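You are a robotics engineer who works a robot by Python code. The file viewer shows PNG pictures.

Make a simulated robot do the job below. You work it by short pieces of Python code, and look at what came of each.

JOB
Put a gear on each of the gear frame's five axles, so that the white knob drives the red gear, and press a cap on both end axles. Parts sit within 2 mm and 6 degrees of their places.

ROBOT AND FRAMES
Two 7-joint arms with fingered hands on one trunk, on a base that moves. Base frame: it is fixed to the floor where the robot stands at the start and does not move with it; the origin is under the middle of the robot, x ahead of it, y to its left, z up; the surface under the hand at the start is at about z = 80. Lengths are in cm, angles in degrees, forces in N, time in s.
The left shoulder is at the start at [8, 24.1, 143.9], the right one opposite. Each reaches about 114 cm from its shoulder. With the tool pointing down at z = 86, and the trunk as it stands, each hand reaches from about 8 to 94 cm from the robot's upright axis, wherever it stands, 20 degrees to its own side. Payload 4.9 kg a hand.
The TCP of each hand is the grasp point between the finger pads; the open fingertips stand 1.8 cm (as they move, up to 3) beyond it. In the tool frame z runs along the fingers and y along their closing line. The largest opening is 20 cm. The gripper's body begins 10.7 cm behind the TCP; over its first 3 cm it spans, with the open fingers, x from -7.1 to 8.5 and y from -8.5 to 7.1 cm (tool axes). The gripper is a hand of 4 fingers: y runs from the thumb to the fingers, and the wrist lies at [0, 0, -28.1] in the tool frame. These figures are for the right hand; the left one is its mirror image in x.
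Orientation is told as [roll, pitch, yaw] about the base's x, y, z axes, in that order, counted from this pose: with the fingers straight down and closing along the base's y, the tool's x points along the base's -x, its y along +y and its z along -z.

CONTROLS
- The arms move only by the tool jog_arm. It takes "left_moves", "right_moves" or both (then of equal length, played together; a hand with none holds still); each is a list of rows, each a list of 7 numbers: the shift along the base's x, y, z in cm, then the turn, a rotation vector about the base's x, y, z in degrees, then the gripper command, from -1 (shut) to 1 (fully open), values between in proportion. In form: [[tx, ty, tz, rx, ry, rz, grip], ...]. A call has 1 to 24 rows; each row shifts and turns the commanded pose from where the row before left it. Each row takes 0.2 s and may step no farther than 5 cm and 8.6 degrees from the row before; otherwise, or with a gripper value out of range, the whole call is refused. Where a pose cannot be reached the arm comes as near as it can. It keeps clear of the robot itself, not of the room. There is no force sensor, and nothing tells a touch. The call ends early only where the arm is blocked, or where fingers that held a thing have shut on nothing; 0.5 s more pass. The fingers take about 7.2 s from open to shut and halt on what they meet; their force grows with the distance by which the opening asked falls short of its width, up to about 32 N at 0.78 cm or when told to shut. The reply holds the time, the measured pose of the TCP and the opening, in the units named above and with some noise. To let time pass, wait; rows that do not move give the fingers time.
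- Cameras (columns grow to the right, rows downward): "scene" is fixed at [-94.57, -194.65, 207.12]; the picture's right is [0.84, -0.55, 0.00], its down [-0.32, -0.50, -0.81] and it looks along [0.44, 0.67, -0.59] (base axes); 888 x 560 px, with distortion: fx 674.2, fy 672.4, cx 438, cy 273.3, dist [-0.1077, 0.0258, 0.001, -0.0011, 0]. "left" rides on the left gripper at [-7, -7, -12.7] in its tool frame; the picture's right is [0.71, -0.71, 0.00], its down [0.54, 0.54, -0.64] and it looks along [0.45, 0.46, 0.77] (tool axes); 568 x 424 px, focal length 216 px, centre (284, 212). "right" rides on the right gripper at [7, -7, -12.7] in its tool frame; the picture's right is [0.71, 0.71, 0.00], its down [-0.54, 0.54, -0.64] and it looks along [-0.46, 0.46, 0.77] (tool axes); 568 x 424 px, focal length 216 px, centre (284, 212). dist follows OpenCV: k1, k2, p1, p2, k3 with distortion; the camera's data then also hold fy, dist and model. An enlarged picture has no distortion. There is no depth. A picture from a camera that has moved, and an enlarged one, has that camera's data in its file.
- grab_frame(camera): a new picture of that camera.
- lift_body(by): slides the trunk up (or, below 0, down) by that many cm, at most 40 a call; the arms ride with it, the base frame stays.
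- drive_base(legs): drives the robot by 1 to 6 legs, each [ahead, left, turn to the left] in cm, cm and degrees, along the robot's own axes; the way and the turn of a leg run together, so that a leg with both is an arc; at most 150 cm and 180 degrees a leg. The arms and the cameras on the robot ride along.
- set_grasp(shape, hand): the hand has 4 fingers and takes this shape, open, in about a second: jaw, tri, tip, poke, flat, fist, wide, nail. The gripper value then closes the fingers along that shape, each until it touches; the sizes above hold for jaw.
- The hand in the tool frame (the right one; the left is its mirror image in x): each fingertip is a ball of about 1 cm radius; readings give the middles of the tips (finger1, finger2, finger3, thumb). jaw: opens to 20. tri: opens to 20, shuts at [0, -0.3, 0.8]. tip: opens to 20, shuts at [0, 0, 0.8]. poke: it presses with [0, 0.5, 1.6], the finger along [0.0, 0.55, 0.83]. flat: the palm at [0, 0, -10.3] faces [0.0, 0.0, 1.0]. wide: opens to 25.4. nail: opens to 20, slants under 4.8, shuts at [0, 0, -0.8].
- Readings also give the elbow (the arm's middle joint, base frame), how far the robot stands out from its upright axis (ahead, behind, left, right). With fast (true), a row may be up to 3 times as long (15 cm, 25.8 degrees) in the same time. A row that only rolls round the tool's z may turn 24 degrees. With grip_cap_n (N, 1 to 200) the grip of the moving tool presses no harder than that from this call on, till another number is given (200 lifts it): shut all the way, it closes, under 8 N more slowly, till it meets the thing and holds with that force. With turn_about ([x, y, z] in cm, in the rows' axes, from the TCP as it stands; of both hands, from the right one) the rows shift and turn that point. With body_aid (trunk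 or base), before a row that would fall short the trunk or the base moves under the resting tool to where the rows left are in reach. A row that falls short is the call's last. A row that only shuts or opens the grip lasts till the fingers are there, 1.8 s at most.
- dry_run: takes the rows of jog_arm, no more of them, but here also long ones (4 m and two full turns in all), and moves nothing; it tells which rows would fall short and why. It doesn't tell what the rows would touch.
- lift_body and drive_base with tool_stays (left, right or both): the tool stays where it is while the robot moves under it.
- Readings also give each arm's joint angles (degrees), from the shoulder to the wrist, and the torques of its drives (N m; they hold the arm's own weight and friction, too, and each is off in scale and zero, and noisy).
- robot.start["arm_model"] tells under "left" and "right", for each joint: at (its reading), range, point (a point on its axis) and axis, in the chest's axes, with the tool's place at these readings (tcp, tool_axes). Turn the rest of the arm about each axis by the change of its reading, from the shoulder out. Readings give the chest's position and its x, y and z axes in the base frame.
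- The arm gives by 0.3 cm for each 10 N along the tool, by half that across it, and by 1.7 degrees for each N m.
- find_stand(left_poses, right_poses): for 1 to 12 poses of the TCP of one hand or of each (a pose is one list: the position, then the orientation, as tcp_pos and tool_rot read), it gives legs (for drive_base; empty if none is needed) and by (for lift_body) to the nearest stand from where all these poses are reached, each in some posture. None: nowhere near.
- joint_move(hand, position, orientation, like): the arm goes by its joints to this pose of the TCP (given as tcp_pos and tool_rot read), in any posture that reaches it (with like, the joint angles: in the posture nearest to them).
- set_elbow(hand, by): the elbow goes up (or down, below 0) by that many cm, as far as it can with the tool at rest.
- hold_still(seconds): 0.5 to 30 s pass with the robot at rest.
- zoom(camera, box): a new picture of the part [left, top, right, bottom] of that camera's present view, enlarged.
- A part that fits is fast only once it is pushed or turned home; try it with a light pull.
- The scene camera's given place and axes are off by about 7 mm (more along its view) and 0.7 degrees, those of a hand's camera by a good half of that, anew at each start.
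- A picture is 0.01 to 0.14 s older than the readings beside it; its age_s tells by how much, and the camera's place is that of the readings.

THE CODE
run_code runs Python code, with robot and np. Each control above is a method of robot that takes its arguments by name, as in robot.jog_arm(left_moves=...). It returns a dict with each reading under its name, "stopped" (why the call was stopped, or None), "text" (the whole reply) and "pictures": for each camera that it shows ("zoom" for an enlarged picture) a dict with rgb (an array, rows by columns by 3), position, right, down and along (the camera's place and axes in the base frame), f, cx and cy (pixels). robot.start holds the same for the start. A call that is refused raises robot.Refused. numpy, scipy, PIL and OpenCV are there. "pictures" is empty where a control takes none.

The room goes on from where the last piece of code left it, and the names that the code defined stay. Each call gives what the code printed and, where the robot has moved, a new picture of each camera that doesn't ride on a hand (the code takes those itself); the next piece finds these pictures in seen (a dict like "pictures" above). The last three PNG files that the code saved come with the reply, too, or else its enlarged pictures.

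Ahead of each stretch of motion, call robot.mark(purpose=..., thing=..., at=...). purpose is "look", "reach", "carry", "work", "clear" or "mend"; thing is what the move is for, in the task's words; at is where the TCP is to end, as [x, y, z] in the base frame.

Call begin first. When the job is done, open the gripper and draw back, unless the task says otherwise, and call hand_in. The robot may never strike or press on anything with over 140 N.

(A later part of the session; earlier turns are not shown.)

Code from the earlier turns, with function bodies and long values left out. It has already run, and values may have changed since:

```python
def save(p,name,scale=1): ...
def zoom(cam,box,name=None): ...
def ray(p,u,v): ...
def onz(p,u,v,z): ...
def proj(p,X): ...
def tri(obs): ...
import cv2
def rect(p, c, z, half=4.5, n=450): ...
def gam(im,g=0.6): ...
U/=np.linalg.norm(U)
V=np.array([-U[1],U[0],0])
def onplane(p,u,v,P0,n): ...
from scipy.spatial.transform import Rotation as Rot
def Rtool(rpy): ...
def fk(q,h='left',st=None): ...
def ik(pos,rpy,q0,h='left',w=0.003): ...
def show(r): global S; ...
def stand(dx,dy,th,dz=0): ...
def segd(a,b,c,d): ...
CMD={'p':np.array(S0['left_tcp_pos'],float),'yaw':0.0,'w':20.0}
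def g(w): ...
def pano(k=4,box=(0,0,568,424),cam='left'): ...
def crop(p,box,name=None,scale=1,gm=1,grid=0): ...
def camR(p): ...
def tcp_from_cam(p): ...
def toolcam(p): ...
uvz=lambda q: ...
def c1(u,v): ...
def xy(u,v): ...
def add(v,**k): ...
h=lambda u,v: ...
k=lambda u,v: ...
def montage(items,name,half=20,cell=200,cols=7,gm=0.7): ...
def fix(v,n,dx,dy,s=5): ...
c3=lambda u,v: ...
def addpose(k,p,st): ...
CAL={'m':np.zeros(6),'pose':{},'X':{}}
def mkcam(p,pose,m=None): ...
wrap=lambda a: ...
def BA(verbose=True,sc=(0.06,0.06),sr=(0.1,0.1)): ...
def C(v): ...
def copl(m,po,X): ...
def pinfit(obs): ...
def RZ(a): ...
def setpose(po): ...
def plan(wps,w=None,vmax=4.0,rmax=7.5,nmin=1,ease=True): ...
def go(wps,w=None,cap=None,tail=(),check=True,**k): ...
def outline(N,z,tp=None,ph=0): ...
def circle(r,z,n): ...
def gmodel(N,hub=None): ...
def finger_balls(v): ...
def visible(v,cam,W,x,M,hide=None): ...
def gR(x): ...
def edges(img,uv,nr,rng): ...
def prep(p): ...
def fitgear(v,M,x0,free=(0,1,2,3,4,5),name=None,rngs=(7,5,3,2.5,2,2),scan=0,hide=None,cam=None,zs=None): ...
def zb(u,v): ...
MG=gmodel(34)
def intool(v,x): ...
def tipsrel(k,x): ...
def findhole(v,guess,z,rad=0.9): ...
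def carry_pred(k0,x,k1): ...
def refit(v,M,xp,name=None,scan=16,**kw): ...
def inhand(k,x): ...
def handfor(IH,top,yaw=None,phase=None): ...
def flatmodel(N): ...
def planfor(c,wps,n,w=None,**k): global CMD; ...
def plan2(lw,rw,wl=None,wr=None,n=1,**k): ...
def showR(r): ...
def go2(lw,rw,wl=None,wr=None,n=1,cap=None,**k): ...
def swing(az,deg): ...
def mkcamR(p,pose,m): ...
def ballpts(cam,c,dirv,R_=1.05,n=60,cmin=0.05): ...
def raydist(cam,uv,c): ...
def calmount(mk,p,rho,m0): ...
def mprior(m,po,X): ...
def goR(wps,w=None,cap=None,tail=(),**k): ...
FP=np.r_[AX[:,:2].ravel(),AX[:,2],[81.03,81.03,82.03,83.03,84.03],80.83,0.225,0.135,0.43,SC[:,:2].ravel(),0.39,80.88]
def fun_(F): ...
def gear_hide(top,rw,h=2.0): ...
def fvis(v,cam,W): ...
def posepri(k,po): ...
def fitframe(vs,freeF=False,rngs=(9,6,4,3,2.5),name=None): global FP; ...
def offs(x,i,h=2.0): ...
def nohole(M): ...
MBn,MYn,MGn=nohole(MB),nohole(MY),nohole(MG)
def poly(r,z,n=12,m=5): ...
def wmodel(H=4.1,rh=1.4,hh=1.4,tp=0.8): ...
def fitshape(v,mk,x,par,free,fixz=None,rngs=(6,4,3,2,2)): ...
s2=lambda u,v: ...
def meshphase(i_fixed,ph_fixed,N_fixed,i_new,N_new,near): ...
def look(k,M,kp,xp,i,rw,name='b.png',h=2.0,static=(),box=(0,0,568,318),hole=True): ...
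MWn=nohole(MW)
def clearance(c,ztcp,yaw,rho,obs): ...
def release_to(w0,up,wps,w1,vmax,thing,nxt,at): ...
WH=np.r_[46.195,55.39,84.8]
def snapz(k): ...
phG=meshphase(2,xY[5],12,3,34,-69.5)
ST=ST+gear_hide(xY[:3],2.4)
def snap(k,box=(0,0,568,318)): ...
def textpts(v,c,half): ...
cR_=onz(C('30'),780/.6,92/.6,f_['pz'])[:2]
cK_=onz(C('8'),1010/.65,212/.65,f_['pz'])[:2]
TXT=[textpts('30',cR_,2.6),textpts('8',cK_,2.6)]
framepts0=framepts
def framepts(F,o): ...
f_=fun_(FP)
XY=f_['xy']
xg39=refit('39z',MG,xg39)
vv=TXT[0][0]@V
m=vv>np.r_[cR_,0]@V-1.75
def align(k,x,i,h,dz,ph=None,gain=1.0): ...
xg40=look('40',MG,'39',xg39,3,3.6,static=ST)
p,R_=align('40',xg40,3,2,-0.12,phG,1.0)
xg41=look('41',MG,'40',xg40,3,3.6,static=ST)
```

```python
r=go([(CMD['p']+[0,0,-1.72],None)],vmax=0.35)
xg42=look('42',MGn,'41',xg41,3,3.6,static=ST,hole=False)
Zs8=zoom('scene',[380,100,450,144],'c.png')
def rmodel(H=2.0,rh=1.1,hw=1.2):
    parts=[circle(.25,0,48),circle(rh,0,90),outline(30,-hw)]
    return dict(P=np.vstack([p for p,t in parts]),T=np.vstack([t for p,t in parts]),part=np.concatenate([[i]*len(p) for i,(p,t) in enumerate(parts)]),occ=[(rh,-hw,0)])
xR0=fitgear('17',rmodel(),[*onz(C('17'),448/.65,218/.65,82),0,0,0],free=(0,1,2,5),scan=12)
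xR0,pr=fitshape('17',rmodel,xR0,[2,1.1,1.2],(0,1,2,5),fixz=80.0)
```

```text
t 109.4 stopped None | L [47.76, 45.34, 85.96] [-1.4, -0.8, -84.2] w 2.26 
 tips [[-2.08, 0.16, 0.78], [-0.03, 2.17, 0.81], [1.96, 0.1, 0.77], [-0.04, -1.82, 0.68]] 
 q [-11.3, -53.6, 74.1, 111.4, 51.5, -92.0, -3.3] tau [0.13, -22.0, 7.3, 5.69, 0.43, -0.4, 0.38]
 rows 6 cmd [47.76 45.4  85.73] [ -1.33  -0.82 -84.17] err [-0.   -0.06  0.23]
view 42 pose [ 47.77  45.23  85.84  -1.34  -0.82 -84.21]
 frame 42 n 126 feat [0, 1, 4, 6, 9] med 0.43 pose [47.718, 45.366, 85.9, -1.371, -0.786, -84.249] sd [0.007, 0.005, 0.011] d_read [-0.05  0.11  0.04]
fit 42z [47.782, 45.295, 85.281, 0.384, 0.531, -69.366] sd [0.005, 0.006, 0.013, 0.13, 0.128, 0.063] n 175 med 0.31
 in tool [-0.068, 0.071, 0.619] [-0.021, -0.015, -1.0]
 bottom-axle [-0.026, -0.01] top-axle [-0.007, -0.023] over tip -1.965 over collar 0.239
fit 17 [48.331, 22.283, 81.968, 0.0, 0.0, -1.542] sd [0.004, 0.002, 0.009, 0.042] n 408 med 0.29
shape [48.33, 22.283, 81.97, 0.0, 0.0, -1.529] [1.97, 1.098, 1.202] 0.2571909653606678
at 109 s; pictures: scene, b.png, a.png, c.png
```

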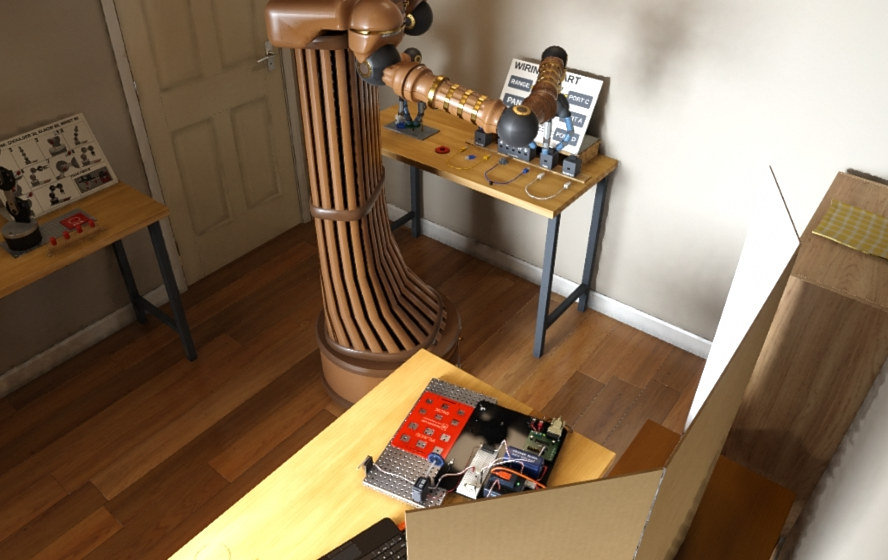

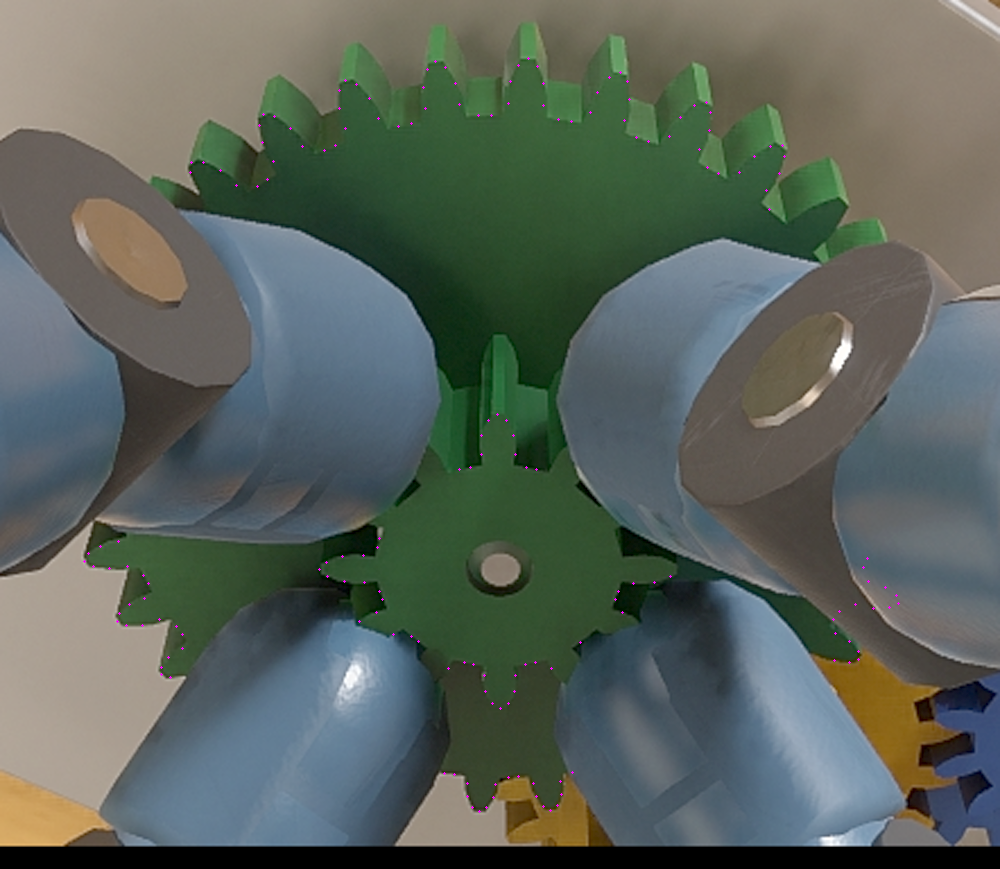

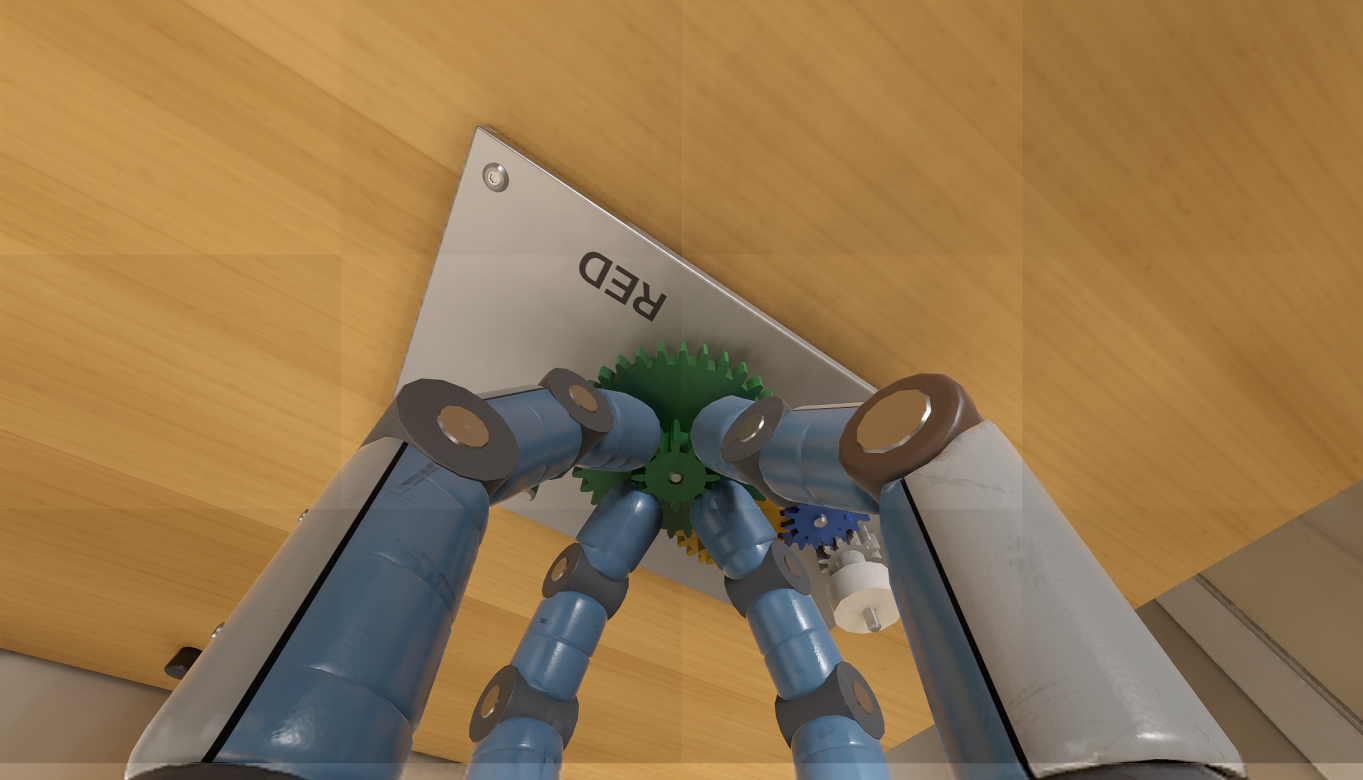

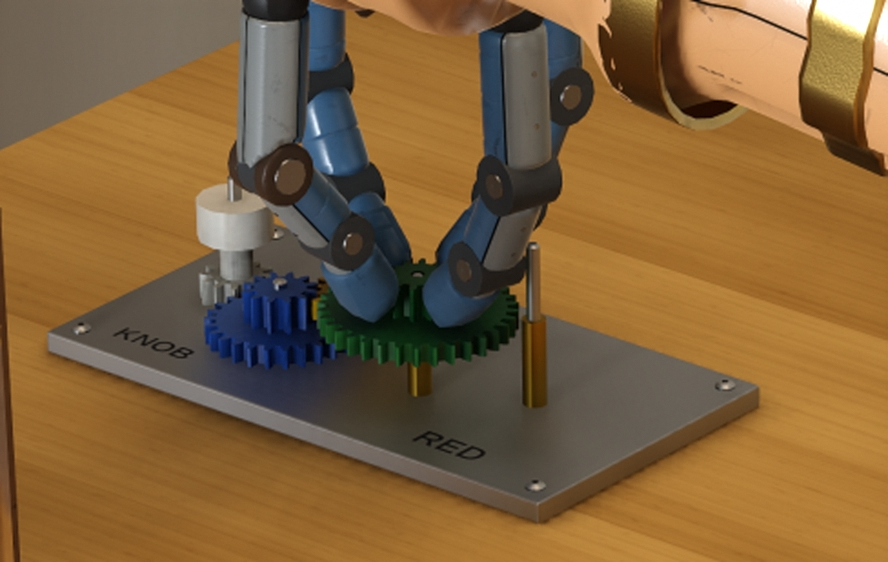

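```python
p=CMD['p'].copy()
robot.mark(purpose='clear',thing='green gear',at=[float(p[0]),float(p[1]),90.5])
r=robot.jog_arm(left_moves=[[0,0,0,0,0,0,g(3.0)]]);show(r);CMD['w']=3.0
xg43=look('43',MGn,'42',xg42-[0,0,0.15,0,0,0],3,3.6,static=ST,hole=False)
Zs8=zoom('scene',[380,100,450,144],'c.png')
```

```text
t 110.7 stopped None | L [47.73, 45.31, 85.95] [-1.4, -0.8, -84.2] w 2.98 
 tips [[-2.47, 0.0, 0.77], [-0.01, 2.38, 0.74], [2.53, 0.05, 0.81], [0.0, -2.44, 0.86]] 
 q [-11.3, -53.6, 74.1, 111.3, 51.5, -92.0, -3.3] tau [-0.18, -22.72, 8.16, 5.38, -0.04, -0.1, 0.33]
view 43 pose [ 47.74  45.2   85.84  -1.36  -0.83 -84.21]
 frame 43 n 157 feat [0, 1, 3, 4, 6, 9] med 0.41 pose [47.686, 45.32, 85.845, -1.369, -0.793, -84.228] sd [0.005, 0.004, 0.008] d_read [-0.05  0.1  -0.01]
fit 43z [47.796, 45.332, 84.935, -0.009, -0.032, -68.669] sd [0.004, 0.005, 0.011, 0.094, 0.094, 0.051] n 233 med 0.26
 in tool [0.013, 0.132, 0.907] [-0.014, -0.024, -1.0]
 bottom-axle [0.008, 0.013] top-axle [0.007, 0.013] over tip -2.311 over collar -0.107
at 111 s; pictures: scene, b.png, a.png, c.png
```

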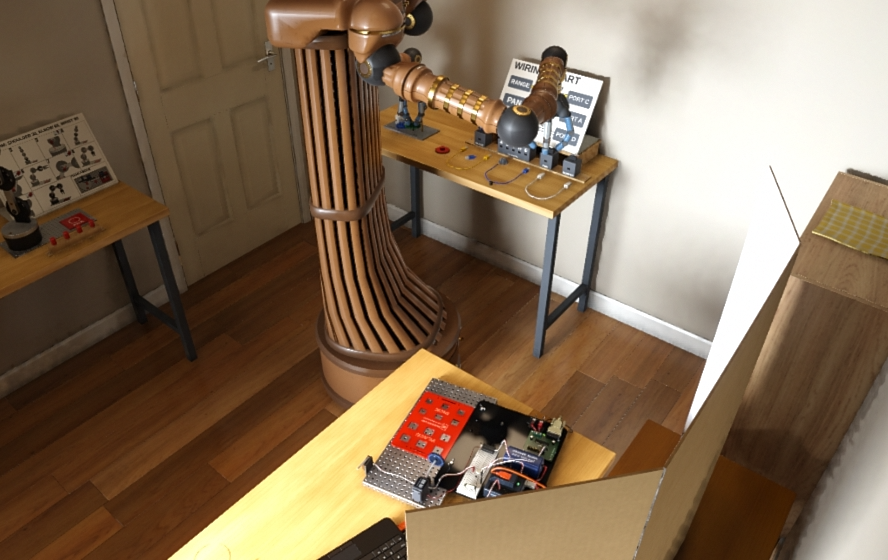

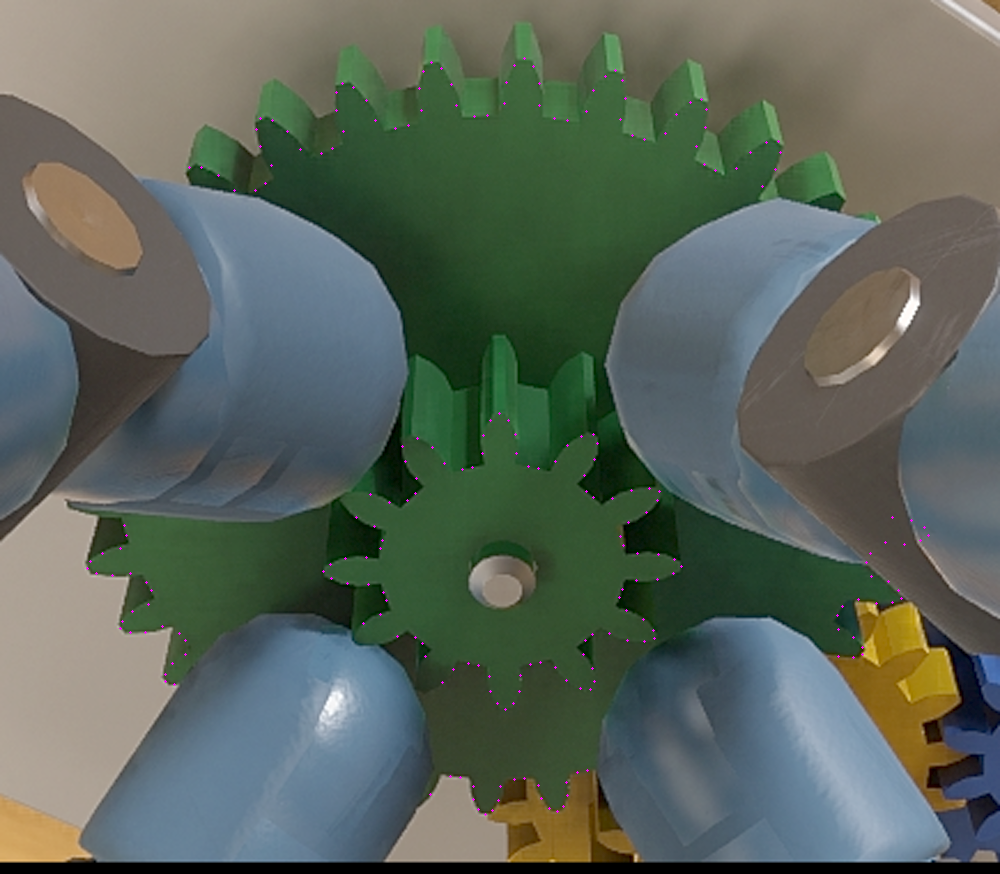

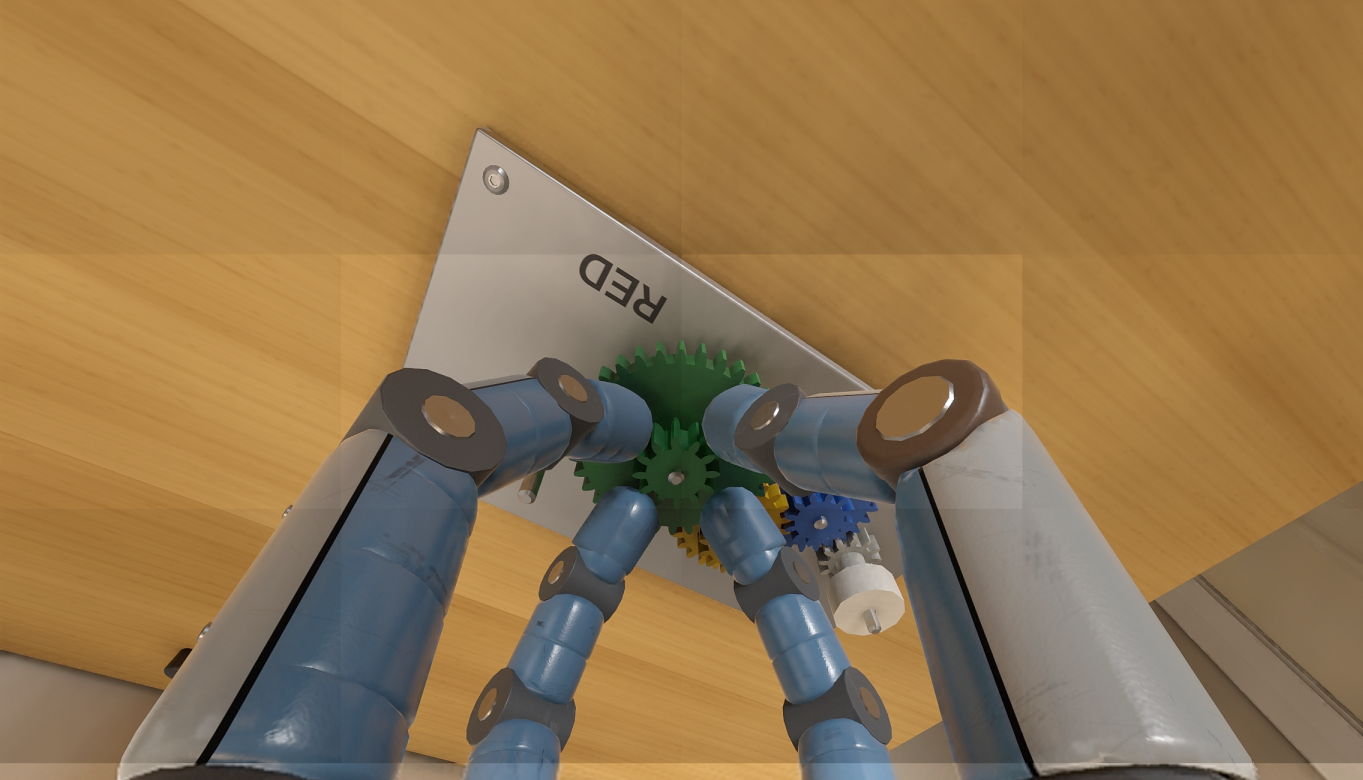

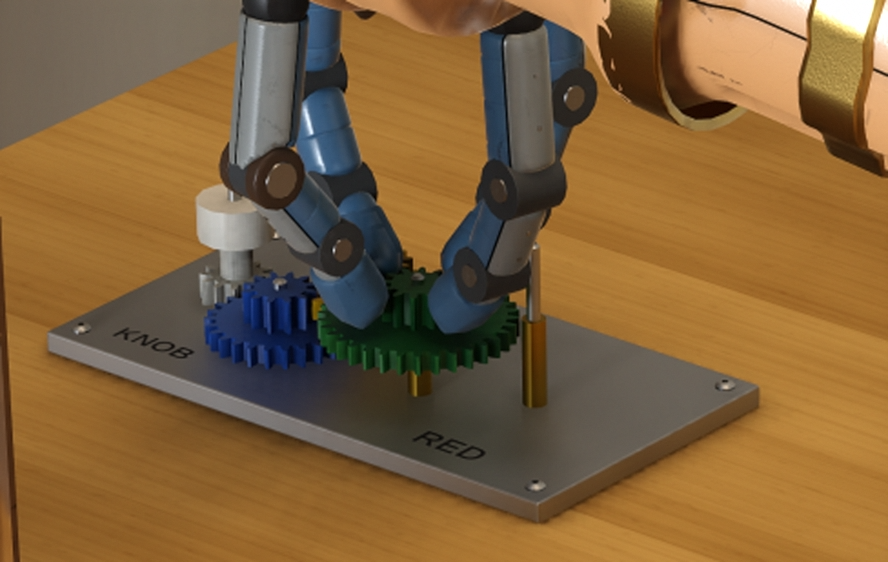

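```python
xG=xg43.copy();MR=rmodel();MRn=nohole(MR)
setpose(CAL['pose']['43']);p=CMD['p'].copy()
r=go([(p+[0,0,4.2],None)],vmax=2,nmin=3)
robot.mark(purpose='reach',thing='red gear',at=[48.33,22.28,82.6])
r=go([((47.6,40,90.8),RZ(-87)),((48.2,25,86.8),RZ(-90)),((*xR0[:2],84.6),None)],2.8,vmax=[2.5,3.5,1.8])
P44=snap('44');crop(P44,(0,0,2272,1300),'a.png',0.6,0.8)
xr44=fitgear('44z',MR,[*findhole('44z',xR0,82,0.8),0,0,xR0[5]],free=(0,1,2,5),scan=10,name='b.png');tipsrel('44',xr44)
Zs8=zoom('scene',[380,100,450,144],'c.png')
```

```text
t 112.0 stopped None | L [47.62, 45.36, 89.95] [-1.4, -0.8, -84.2] w 2.98 
 tips [[-2.47, 0.0, 0.77], [0.0, 2.47, 0.74], [2.53, 0.05, 0.81], [0.0, -2.44, 0.86]] 
 q [-11.7, -55.4, 77.2, 114.8, 54.3, -95.5, -1.8] tau [-1.05, -22.57, 8.51, 5.15, 0.06, -0.04, 0.3]
 rows 4 cmd [47.69 45.32 90.04] [ -1.37  -0.79 -84.23] err [-0.07  0.04 -0.09]
t 114.2 stopped None | L [48.47, 22.32, 84.74] [0.1, 0.2, -89.6] w 2.81 
 tips [[-2.37, 0.01, 0.76], [-0.01, 2.41, 0.7], [2.45, 0.02, 0.83], [0.02, -2.31, 0.86]] 
 q [-6.7, -47.4, 50.5, 132.7, 34.7, -96.4, 15.5] tau [-0.27, -14.57, 5.34, 7.53, 0.11, -0.02, 0.29]
 rows 10 cmd [48.33 22.28 84.6 ] [  0.   0. -90.] err [0.14 0.04 0.14]
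view 44 pose [ 48.41  22.31  84.74   0.13   0.22 -89.64]
fit 44z [48.456, 22.186, 82.035, 0.0, 0.0, -1.452] sd [0.005, 0.005, 0.012, 0.06] n 260 med 0.27
tips r [2.24 2.37 2.58 2.36] z [1.93 2.01 1.88 1.84] ang mod30 [ 1.    4.6   2.3  28.27]
at 114 s; pictures: scene, a.png, b.png, c.png
```

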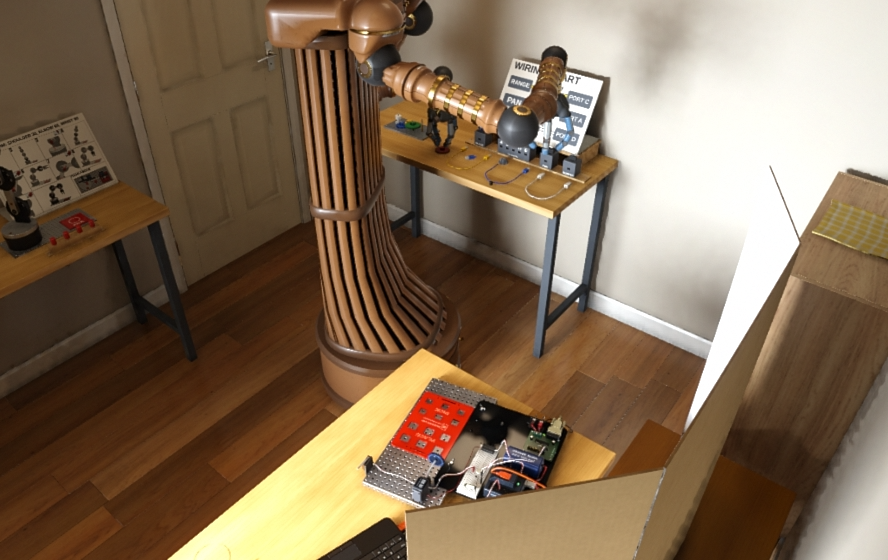

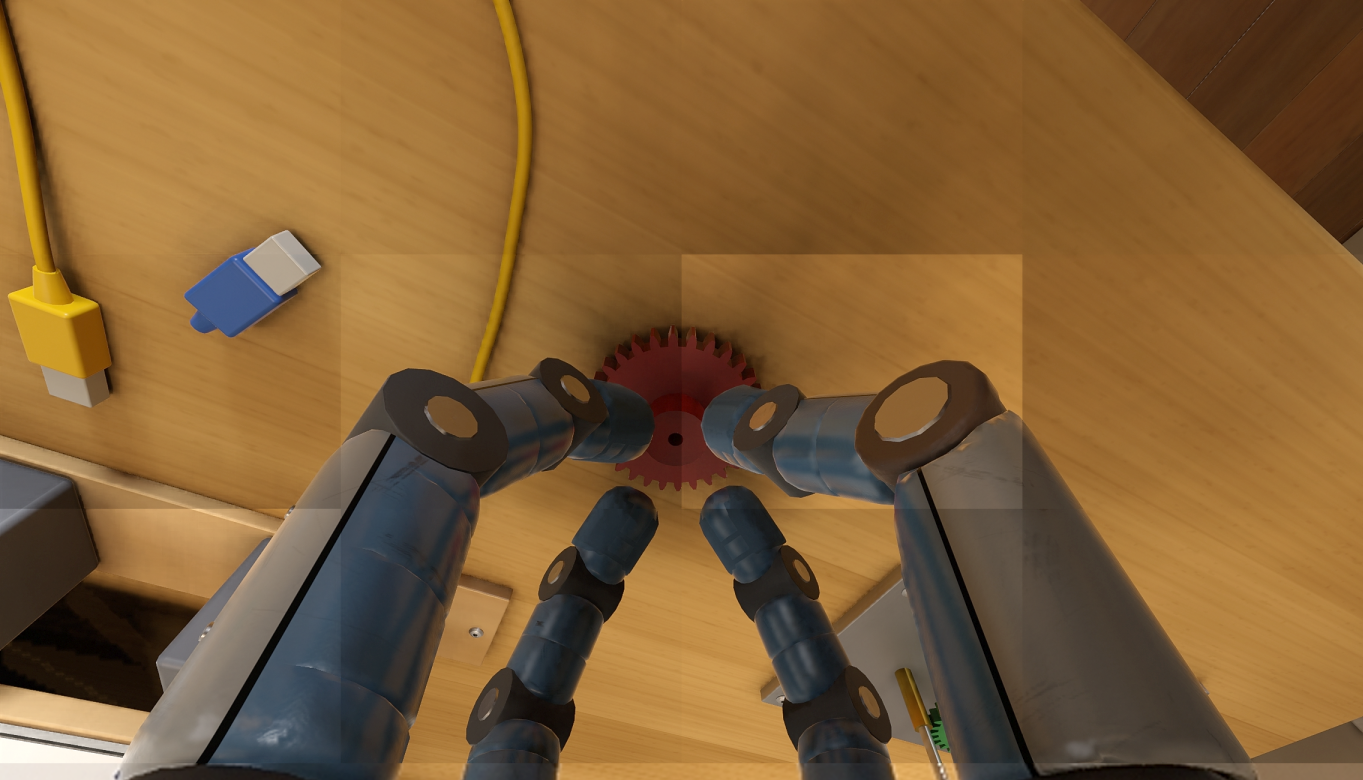

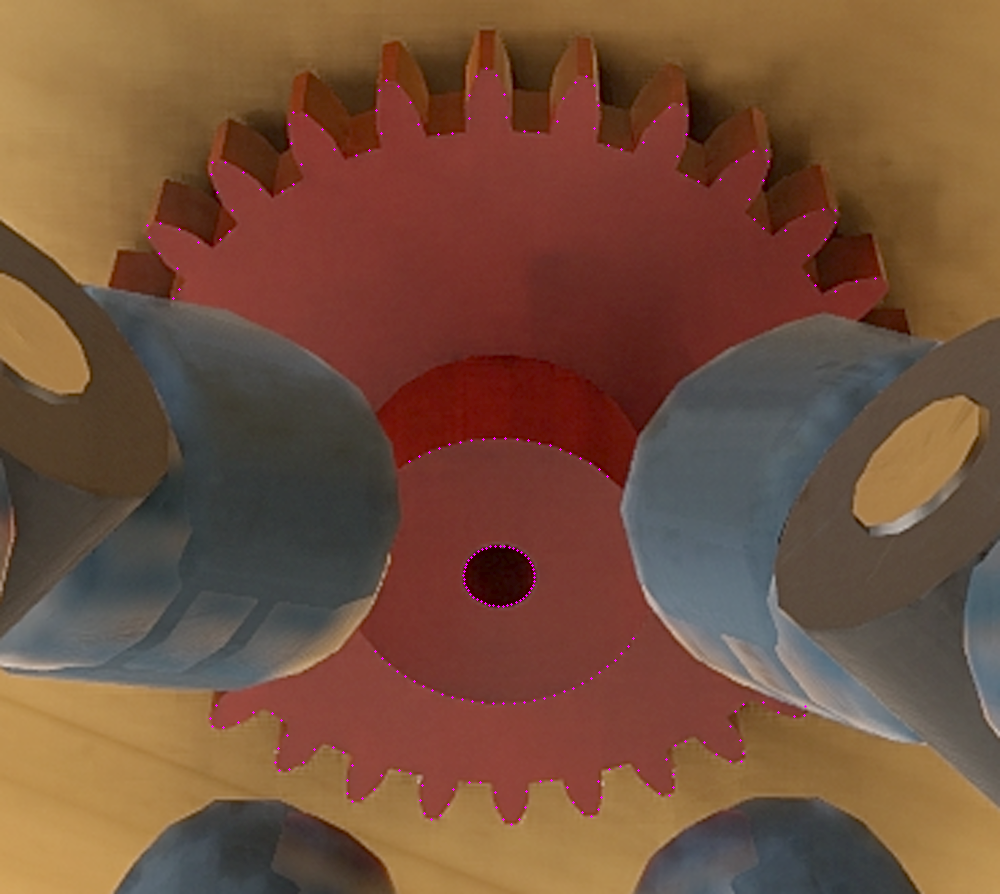

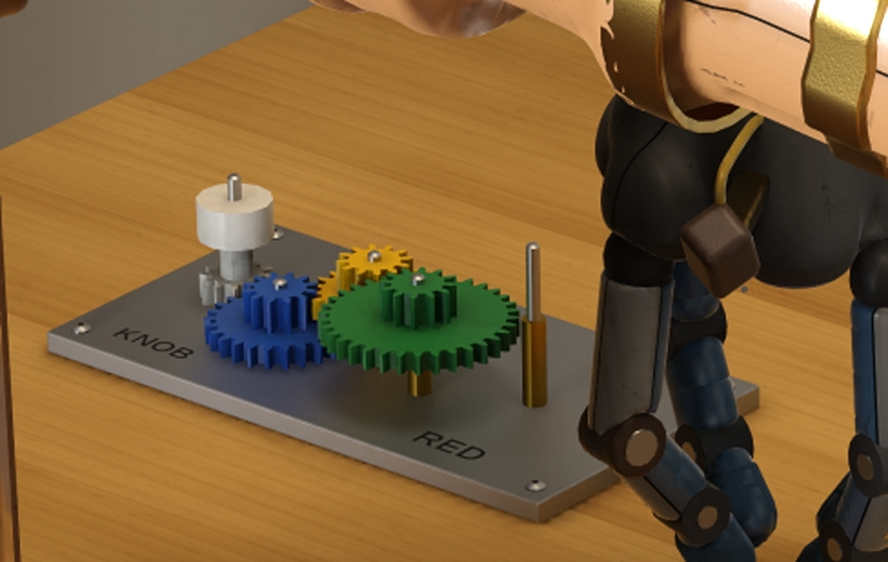

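```python
setpose(CAL['pose']['44'])
tg=xr44[:3]+[0,0,0.6]
r=go([(tg+[0,0,1.2],None),(tg,None)],vmax=0.7,cap=7)
snapz('45');xr45=refit('45z',MR,xr44,'a.png',scan=8)
it=intool('45',xr45)[0]
if 0.52<it[2]<0.85 and np.linalg.norm(it[:2])<0.2:
    dz=min(0,0.59-it[2])
    r=go([(CMD['p']+[0,0,dz],None)],tail=(0,),cap=7)
    snapz('46');xr46=refit('46z',MR,xr45,'b.png',scan=8)
```

```text
t 115.5 stopped None | L [48.36, 22.16, 82.7] [0.1, 0.1, -89.6] w 2.81 
 tips [[-2.29, -0.01, 0.79], [-0.01, 2.41, 0.7], [2.45, 0.02, 0.83], [0.02, -2.31, 0.86]] 
 q [-7.0, -47.4, 48.7, 130.3, 33.6, -93.8, 15.6] tau [-0.97, -12.81, 3.64, 6.01, 0.1, 0.2, 0.34]
 rows 5 cmd [48.46 22.19 82.64] [  0.13   0.22 -89.64] err [-0.1  -0.03  0.06]
view 45 pose [ 48.4   22.22  82.48   0.05   0.18 -89.6 ]
fit 45z [48.393, 22.23, 81.887, 0.033, -0.082, -1.481] sd [0.006, 0.006, 0.012, 0.103, 0.101, 0.067] n 251 med 0.23
 in tool [0.007, -0.007, 0.598] [0.003, -0.001, -1.0]
tips r [2.3  2.42 2.44 2.3 ] z [-0.2  -0.1  -0.23 -0.26] ang mod30 [1.79 1.49 1.26 1.54]
t 116.9 stopped None | L [48.39, 22.14, 82.66] [0.1, 0.2, -89.6] w 1.85 
 tips [[-1.73, -0.01, 0.8], [-0.01, 1.81, 0.74], [1.8, -0.03, 0.95], [0.02, -1.77, 0.67]] 
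 q [-7.0, -47.4, 48.7, 130.3, 33.5, -93.7, 15.6] tau [-1.11, -13.49, 3.58, 6.8, 0.12, -0.19, 0.36]
 rows 2 cmd [48.46 22.19 82.63] [  0.13   0.22 -89.64] err [-0.07 -0.05  0.03]
view 46 pose [ 48.43  22.2   82.44   0.08   0.23 -89.59]
fit 46z [48.365, 22.192, 81.903, 0.102, 0.014, -1.712] sd [0.008, 0.007, 0.015, 0.165, 0.155, 0.079] n 164 med 0.27
 in tool [-0.013, -0.064, 0.539] [0.002, 0.002, -1.0]
tips r [1.72 1.87 1.81 1.71] z [-0.26 -0.2  -0.41 -0.13] ang mod30 [3.92 2.22 1.03 1.  ]
at 117 s; pictures: scene, a.png, b.png
```

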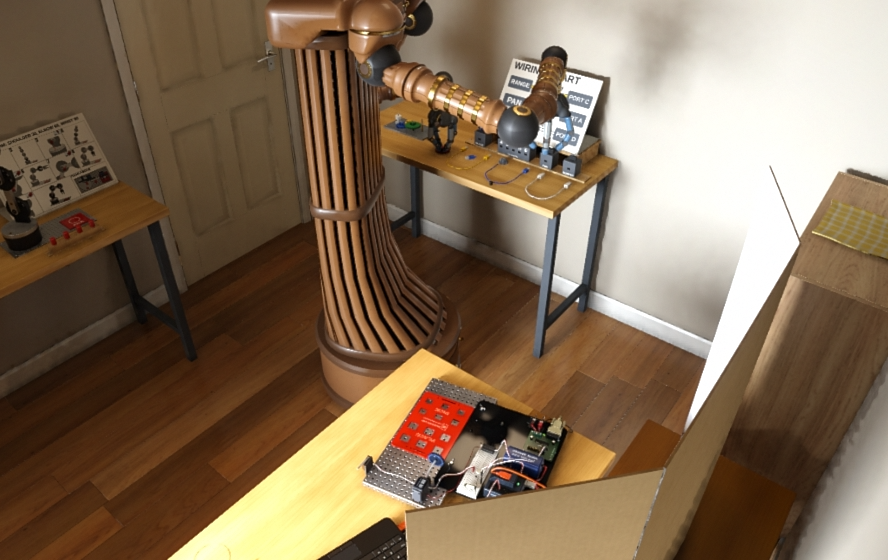

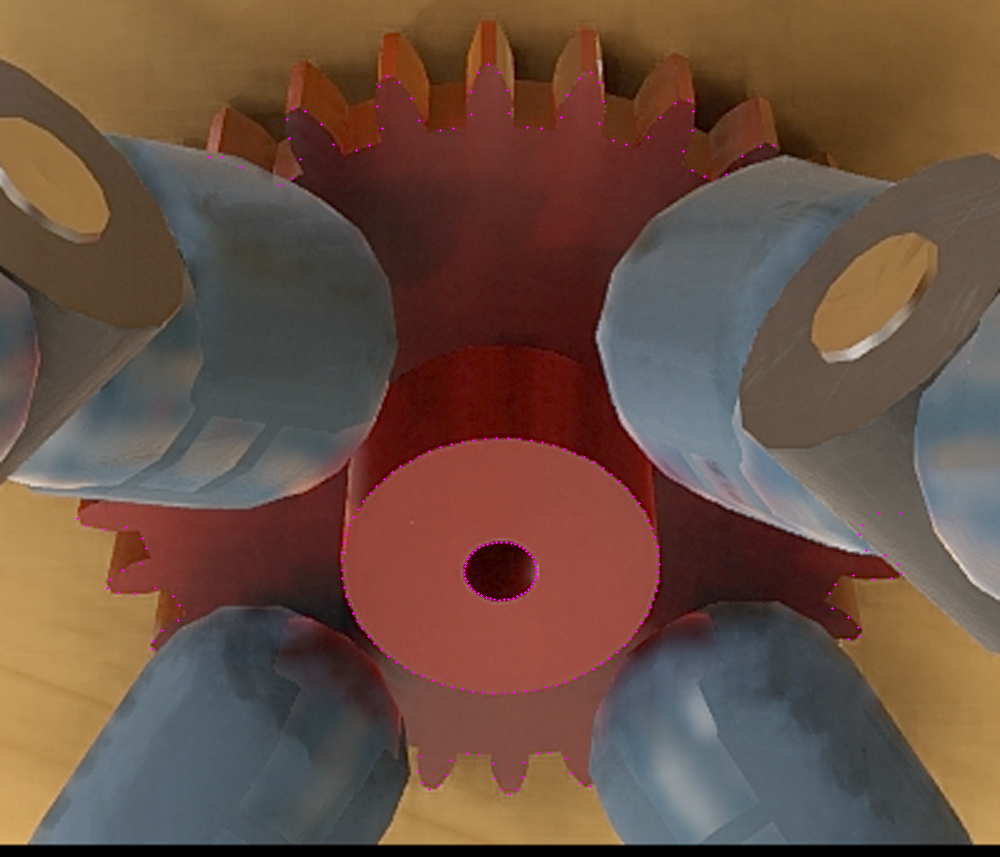

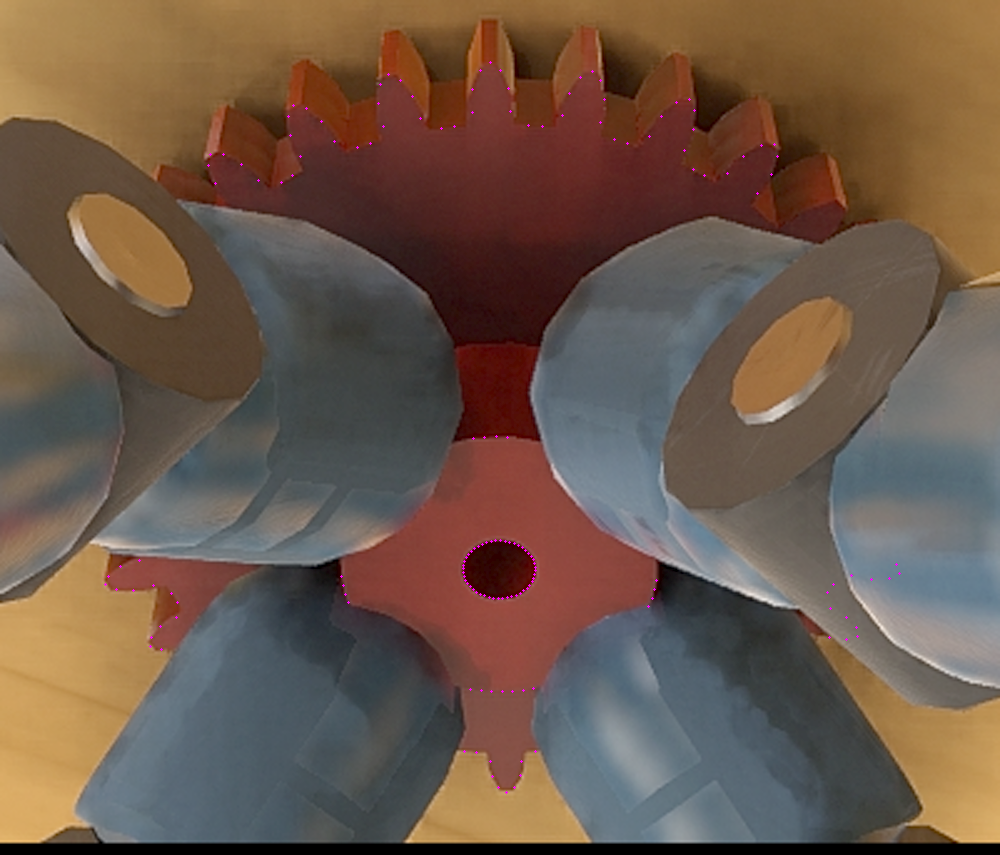

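```python
robot.mark(purpose='carry',thing='red gear',at=[50.7,42.3,86.6])
setpose(CAL['pose']['46']);CMD['p'][2]=82.55
r=go([(CMD['p']+[0,0,0.9],None),(CMD['p']+[0.5,5,2.2],None)],vmax=[0.7,2])
snapz('47');xr47=refit('47z',MR,carry_pred('46',xr46,'47'),'a.png',scan=8)
it,nt=intool('47',xr47)
if it[2]<0.64 and abs(nt[:2]).max()<0.06:
    IH=inhand('47',xr47);setpose(CAL['pose']['47'])
    phR=meshphase(3,xG[5],12,4,30,xr47[5]-2)
    pT,RT=handfor(IH,[*XY[4],86.83+0.5+2],phase=phR);RT=RZ(RT.as_euler('xyz',degrees=True)[2]);print(phR,pT,RT.as_euler('xyz',degrees=True))
    r=go([((49.8,34,89.8),RT),(pT+[-0.2,-3,1.3],None),(pT+[0,0,0.9],None),(pT,None)],vmax=[2.5,2.2,1.5,0.7])
    ST=ST+gear_hide(xG[:3],3.6)
    xr48=look('48',MR,'47',xr47,4,3.2,static=ST)
    _=fitgear('48',MGn,xG,free=(0,1,5),scan=8,hide=gear_hide(xr48[:3],3.2))
    Zs8=zoom('scene',[380,100,450,144],'c.png')
```

```text
t 118.3 stopped None | L [48.96, 27.18, 84.76] [0.0, -0.1, -89.7] w 1.85 
 tips [[-1.73, -0.01, 0.8], [0.0, 1.65, 0.83], [1.8, -0.03, 0.95], [0.0, -1.82, 0.81]] 
 q [-7.7, -48.8, 56.2, 128.9, 39.0, -94.9, 10.7] tau [-0.41, -15.52, 5.44, 7.18, -0.07, 0.06, 0.36]
 rows 5 cmd [48.93 27.2  84.75] [  0.08   0.23 -89.59] err [ 0.03 -0.02  0.01]
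view 47 pose [ 48.99  27.23  84.65   0.03  -0.06 -89.67]
fit 47z [48.92, 27.225, 84.093, -0.289, -0.04, -2.306] sd [0.007, 0.007, 0.015, 0.168, 0.132, 0.078] n 161 med 0.25
 in tool [-0.0, -0.07, 0.56] [0.004, -0.0, -1.0]
tips r [1.73 1.72 1.8  1.75] z [-0.25 -0.27 -0.38 -0.25] ang mod30 [4.62 2.68 1.38 2.6 ]
-7.462245936246092 [50.76 42.26 89.89] [  0.     0.   -94.82]
t 121.0 stopped None | L [50.68, 42.34, 89.85] [-0.3, 0.0, -95.0] w 1.85 
 tips [[-1.73, -0.01, 0.8], [0.0, 1.65, 0.83], [1.8, -0.03, 0.95], [0.0, -1.82, 0.81]] 
 q [-14.8, -55.5, 75.3, 117.5, 53.0, -94.5, -6.4] tau [-0.11, -22.35, 7.98, 5.39, -0.13, -0.06, 0.38]
 rows 11 cmd [50.76 42.26 89.89] [  0.     0.   -94.82] err [-0.08  0.08 -0.04]
view 48 pose [ 50.68  42.28  89.9   -0.24   0.12 -95.  ]
 frame 48 n 183 feat [6, 7, 9, 10] med 0.27 pose [50.629, 42.288, 89.851, -0.248, 0.171, -94.986] sd [0.015, 0.01, 0.02] d_read [-0.05  0.   -0.04]
fit 48z [50.554, 42.295, 89.295, -0.13, 0.261, -7.665] sd [0.007, 0.006, 0.015, 0.193, 0.149, 0.088] n 161 med 0.29
 in tool [-0.001, -0.073, 0.556] [0.006, 0.0, -1.0]
tips r [1.73 1.72 1.8  1.75] z [-0.25 -0.27 -0.38 -0.25] ang mod30 [4.77 2.77 1.31 2.59]
 bottom-axle [-0.147, 0.019] top-axle [-0.138, 0.023] over tip 0.445 over collar 3.252
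fit 48 [47.793, 45.324, 84.935, -0.009, -0.032, -68.605] sd [0.003, 0.004, 0.068] n 120 med 0.31
at 121 s; pictures: scene, b.png, a.png, c.png
```

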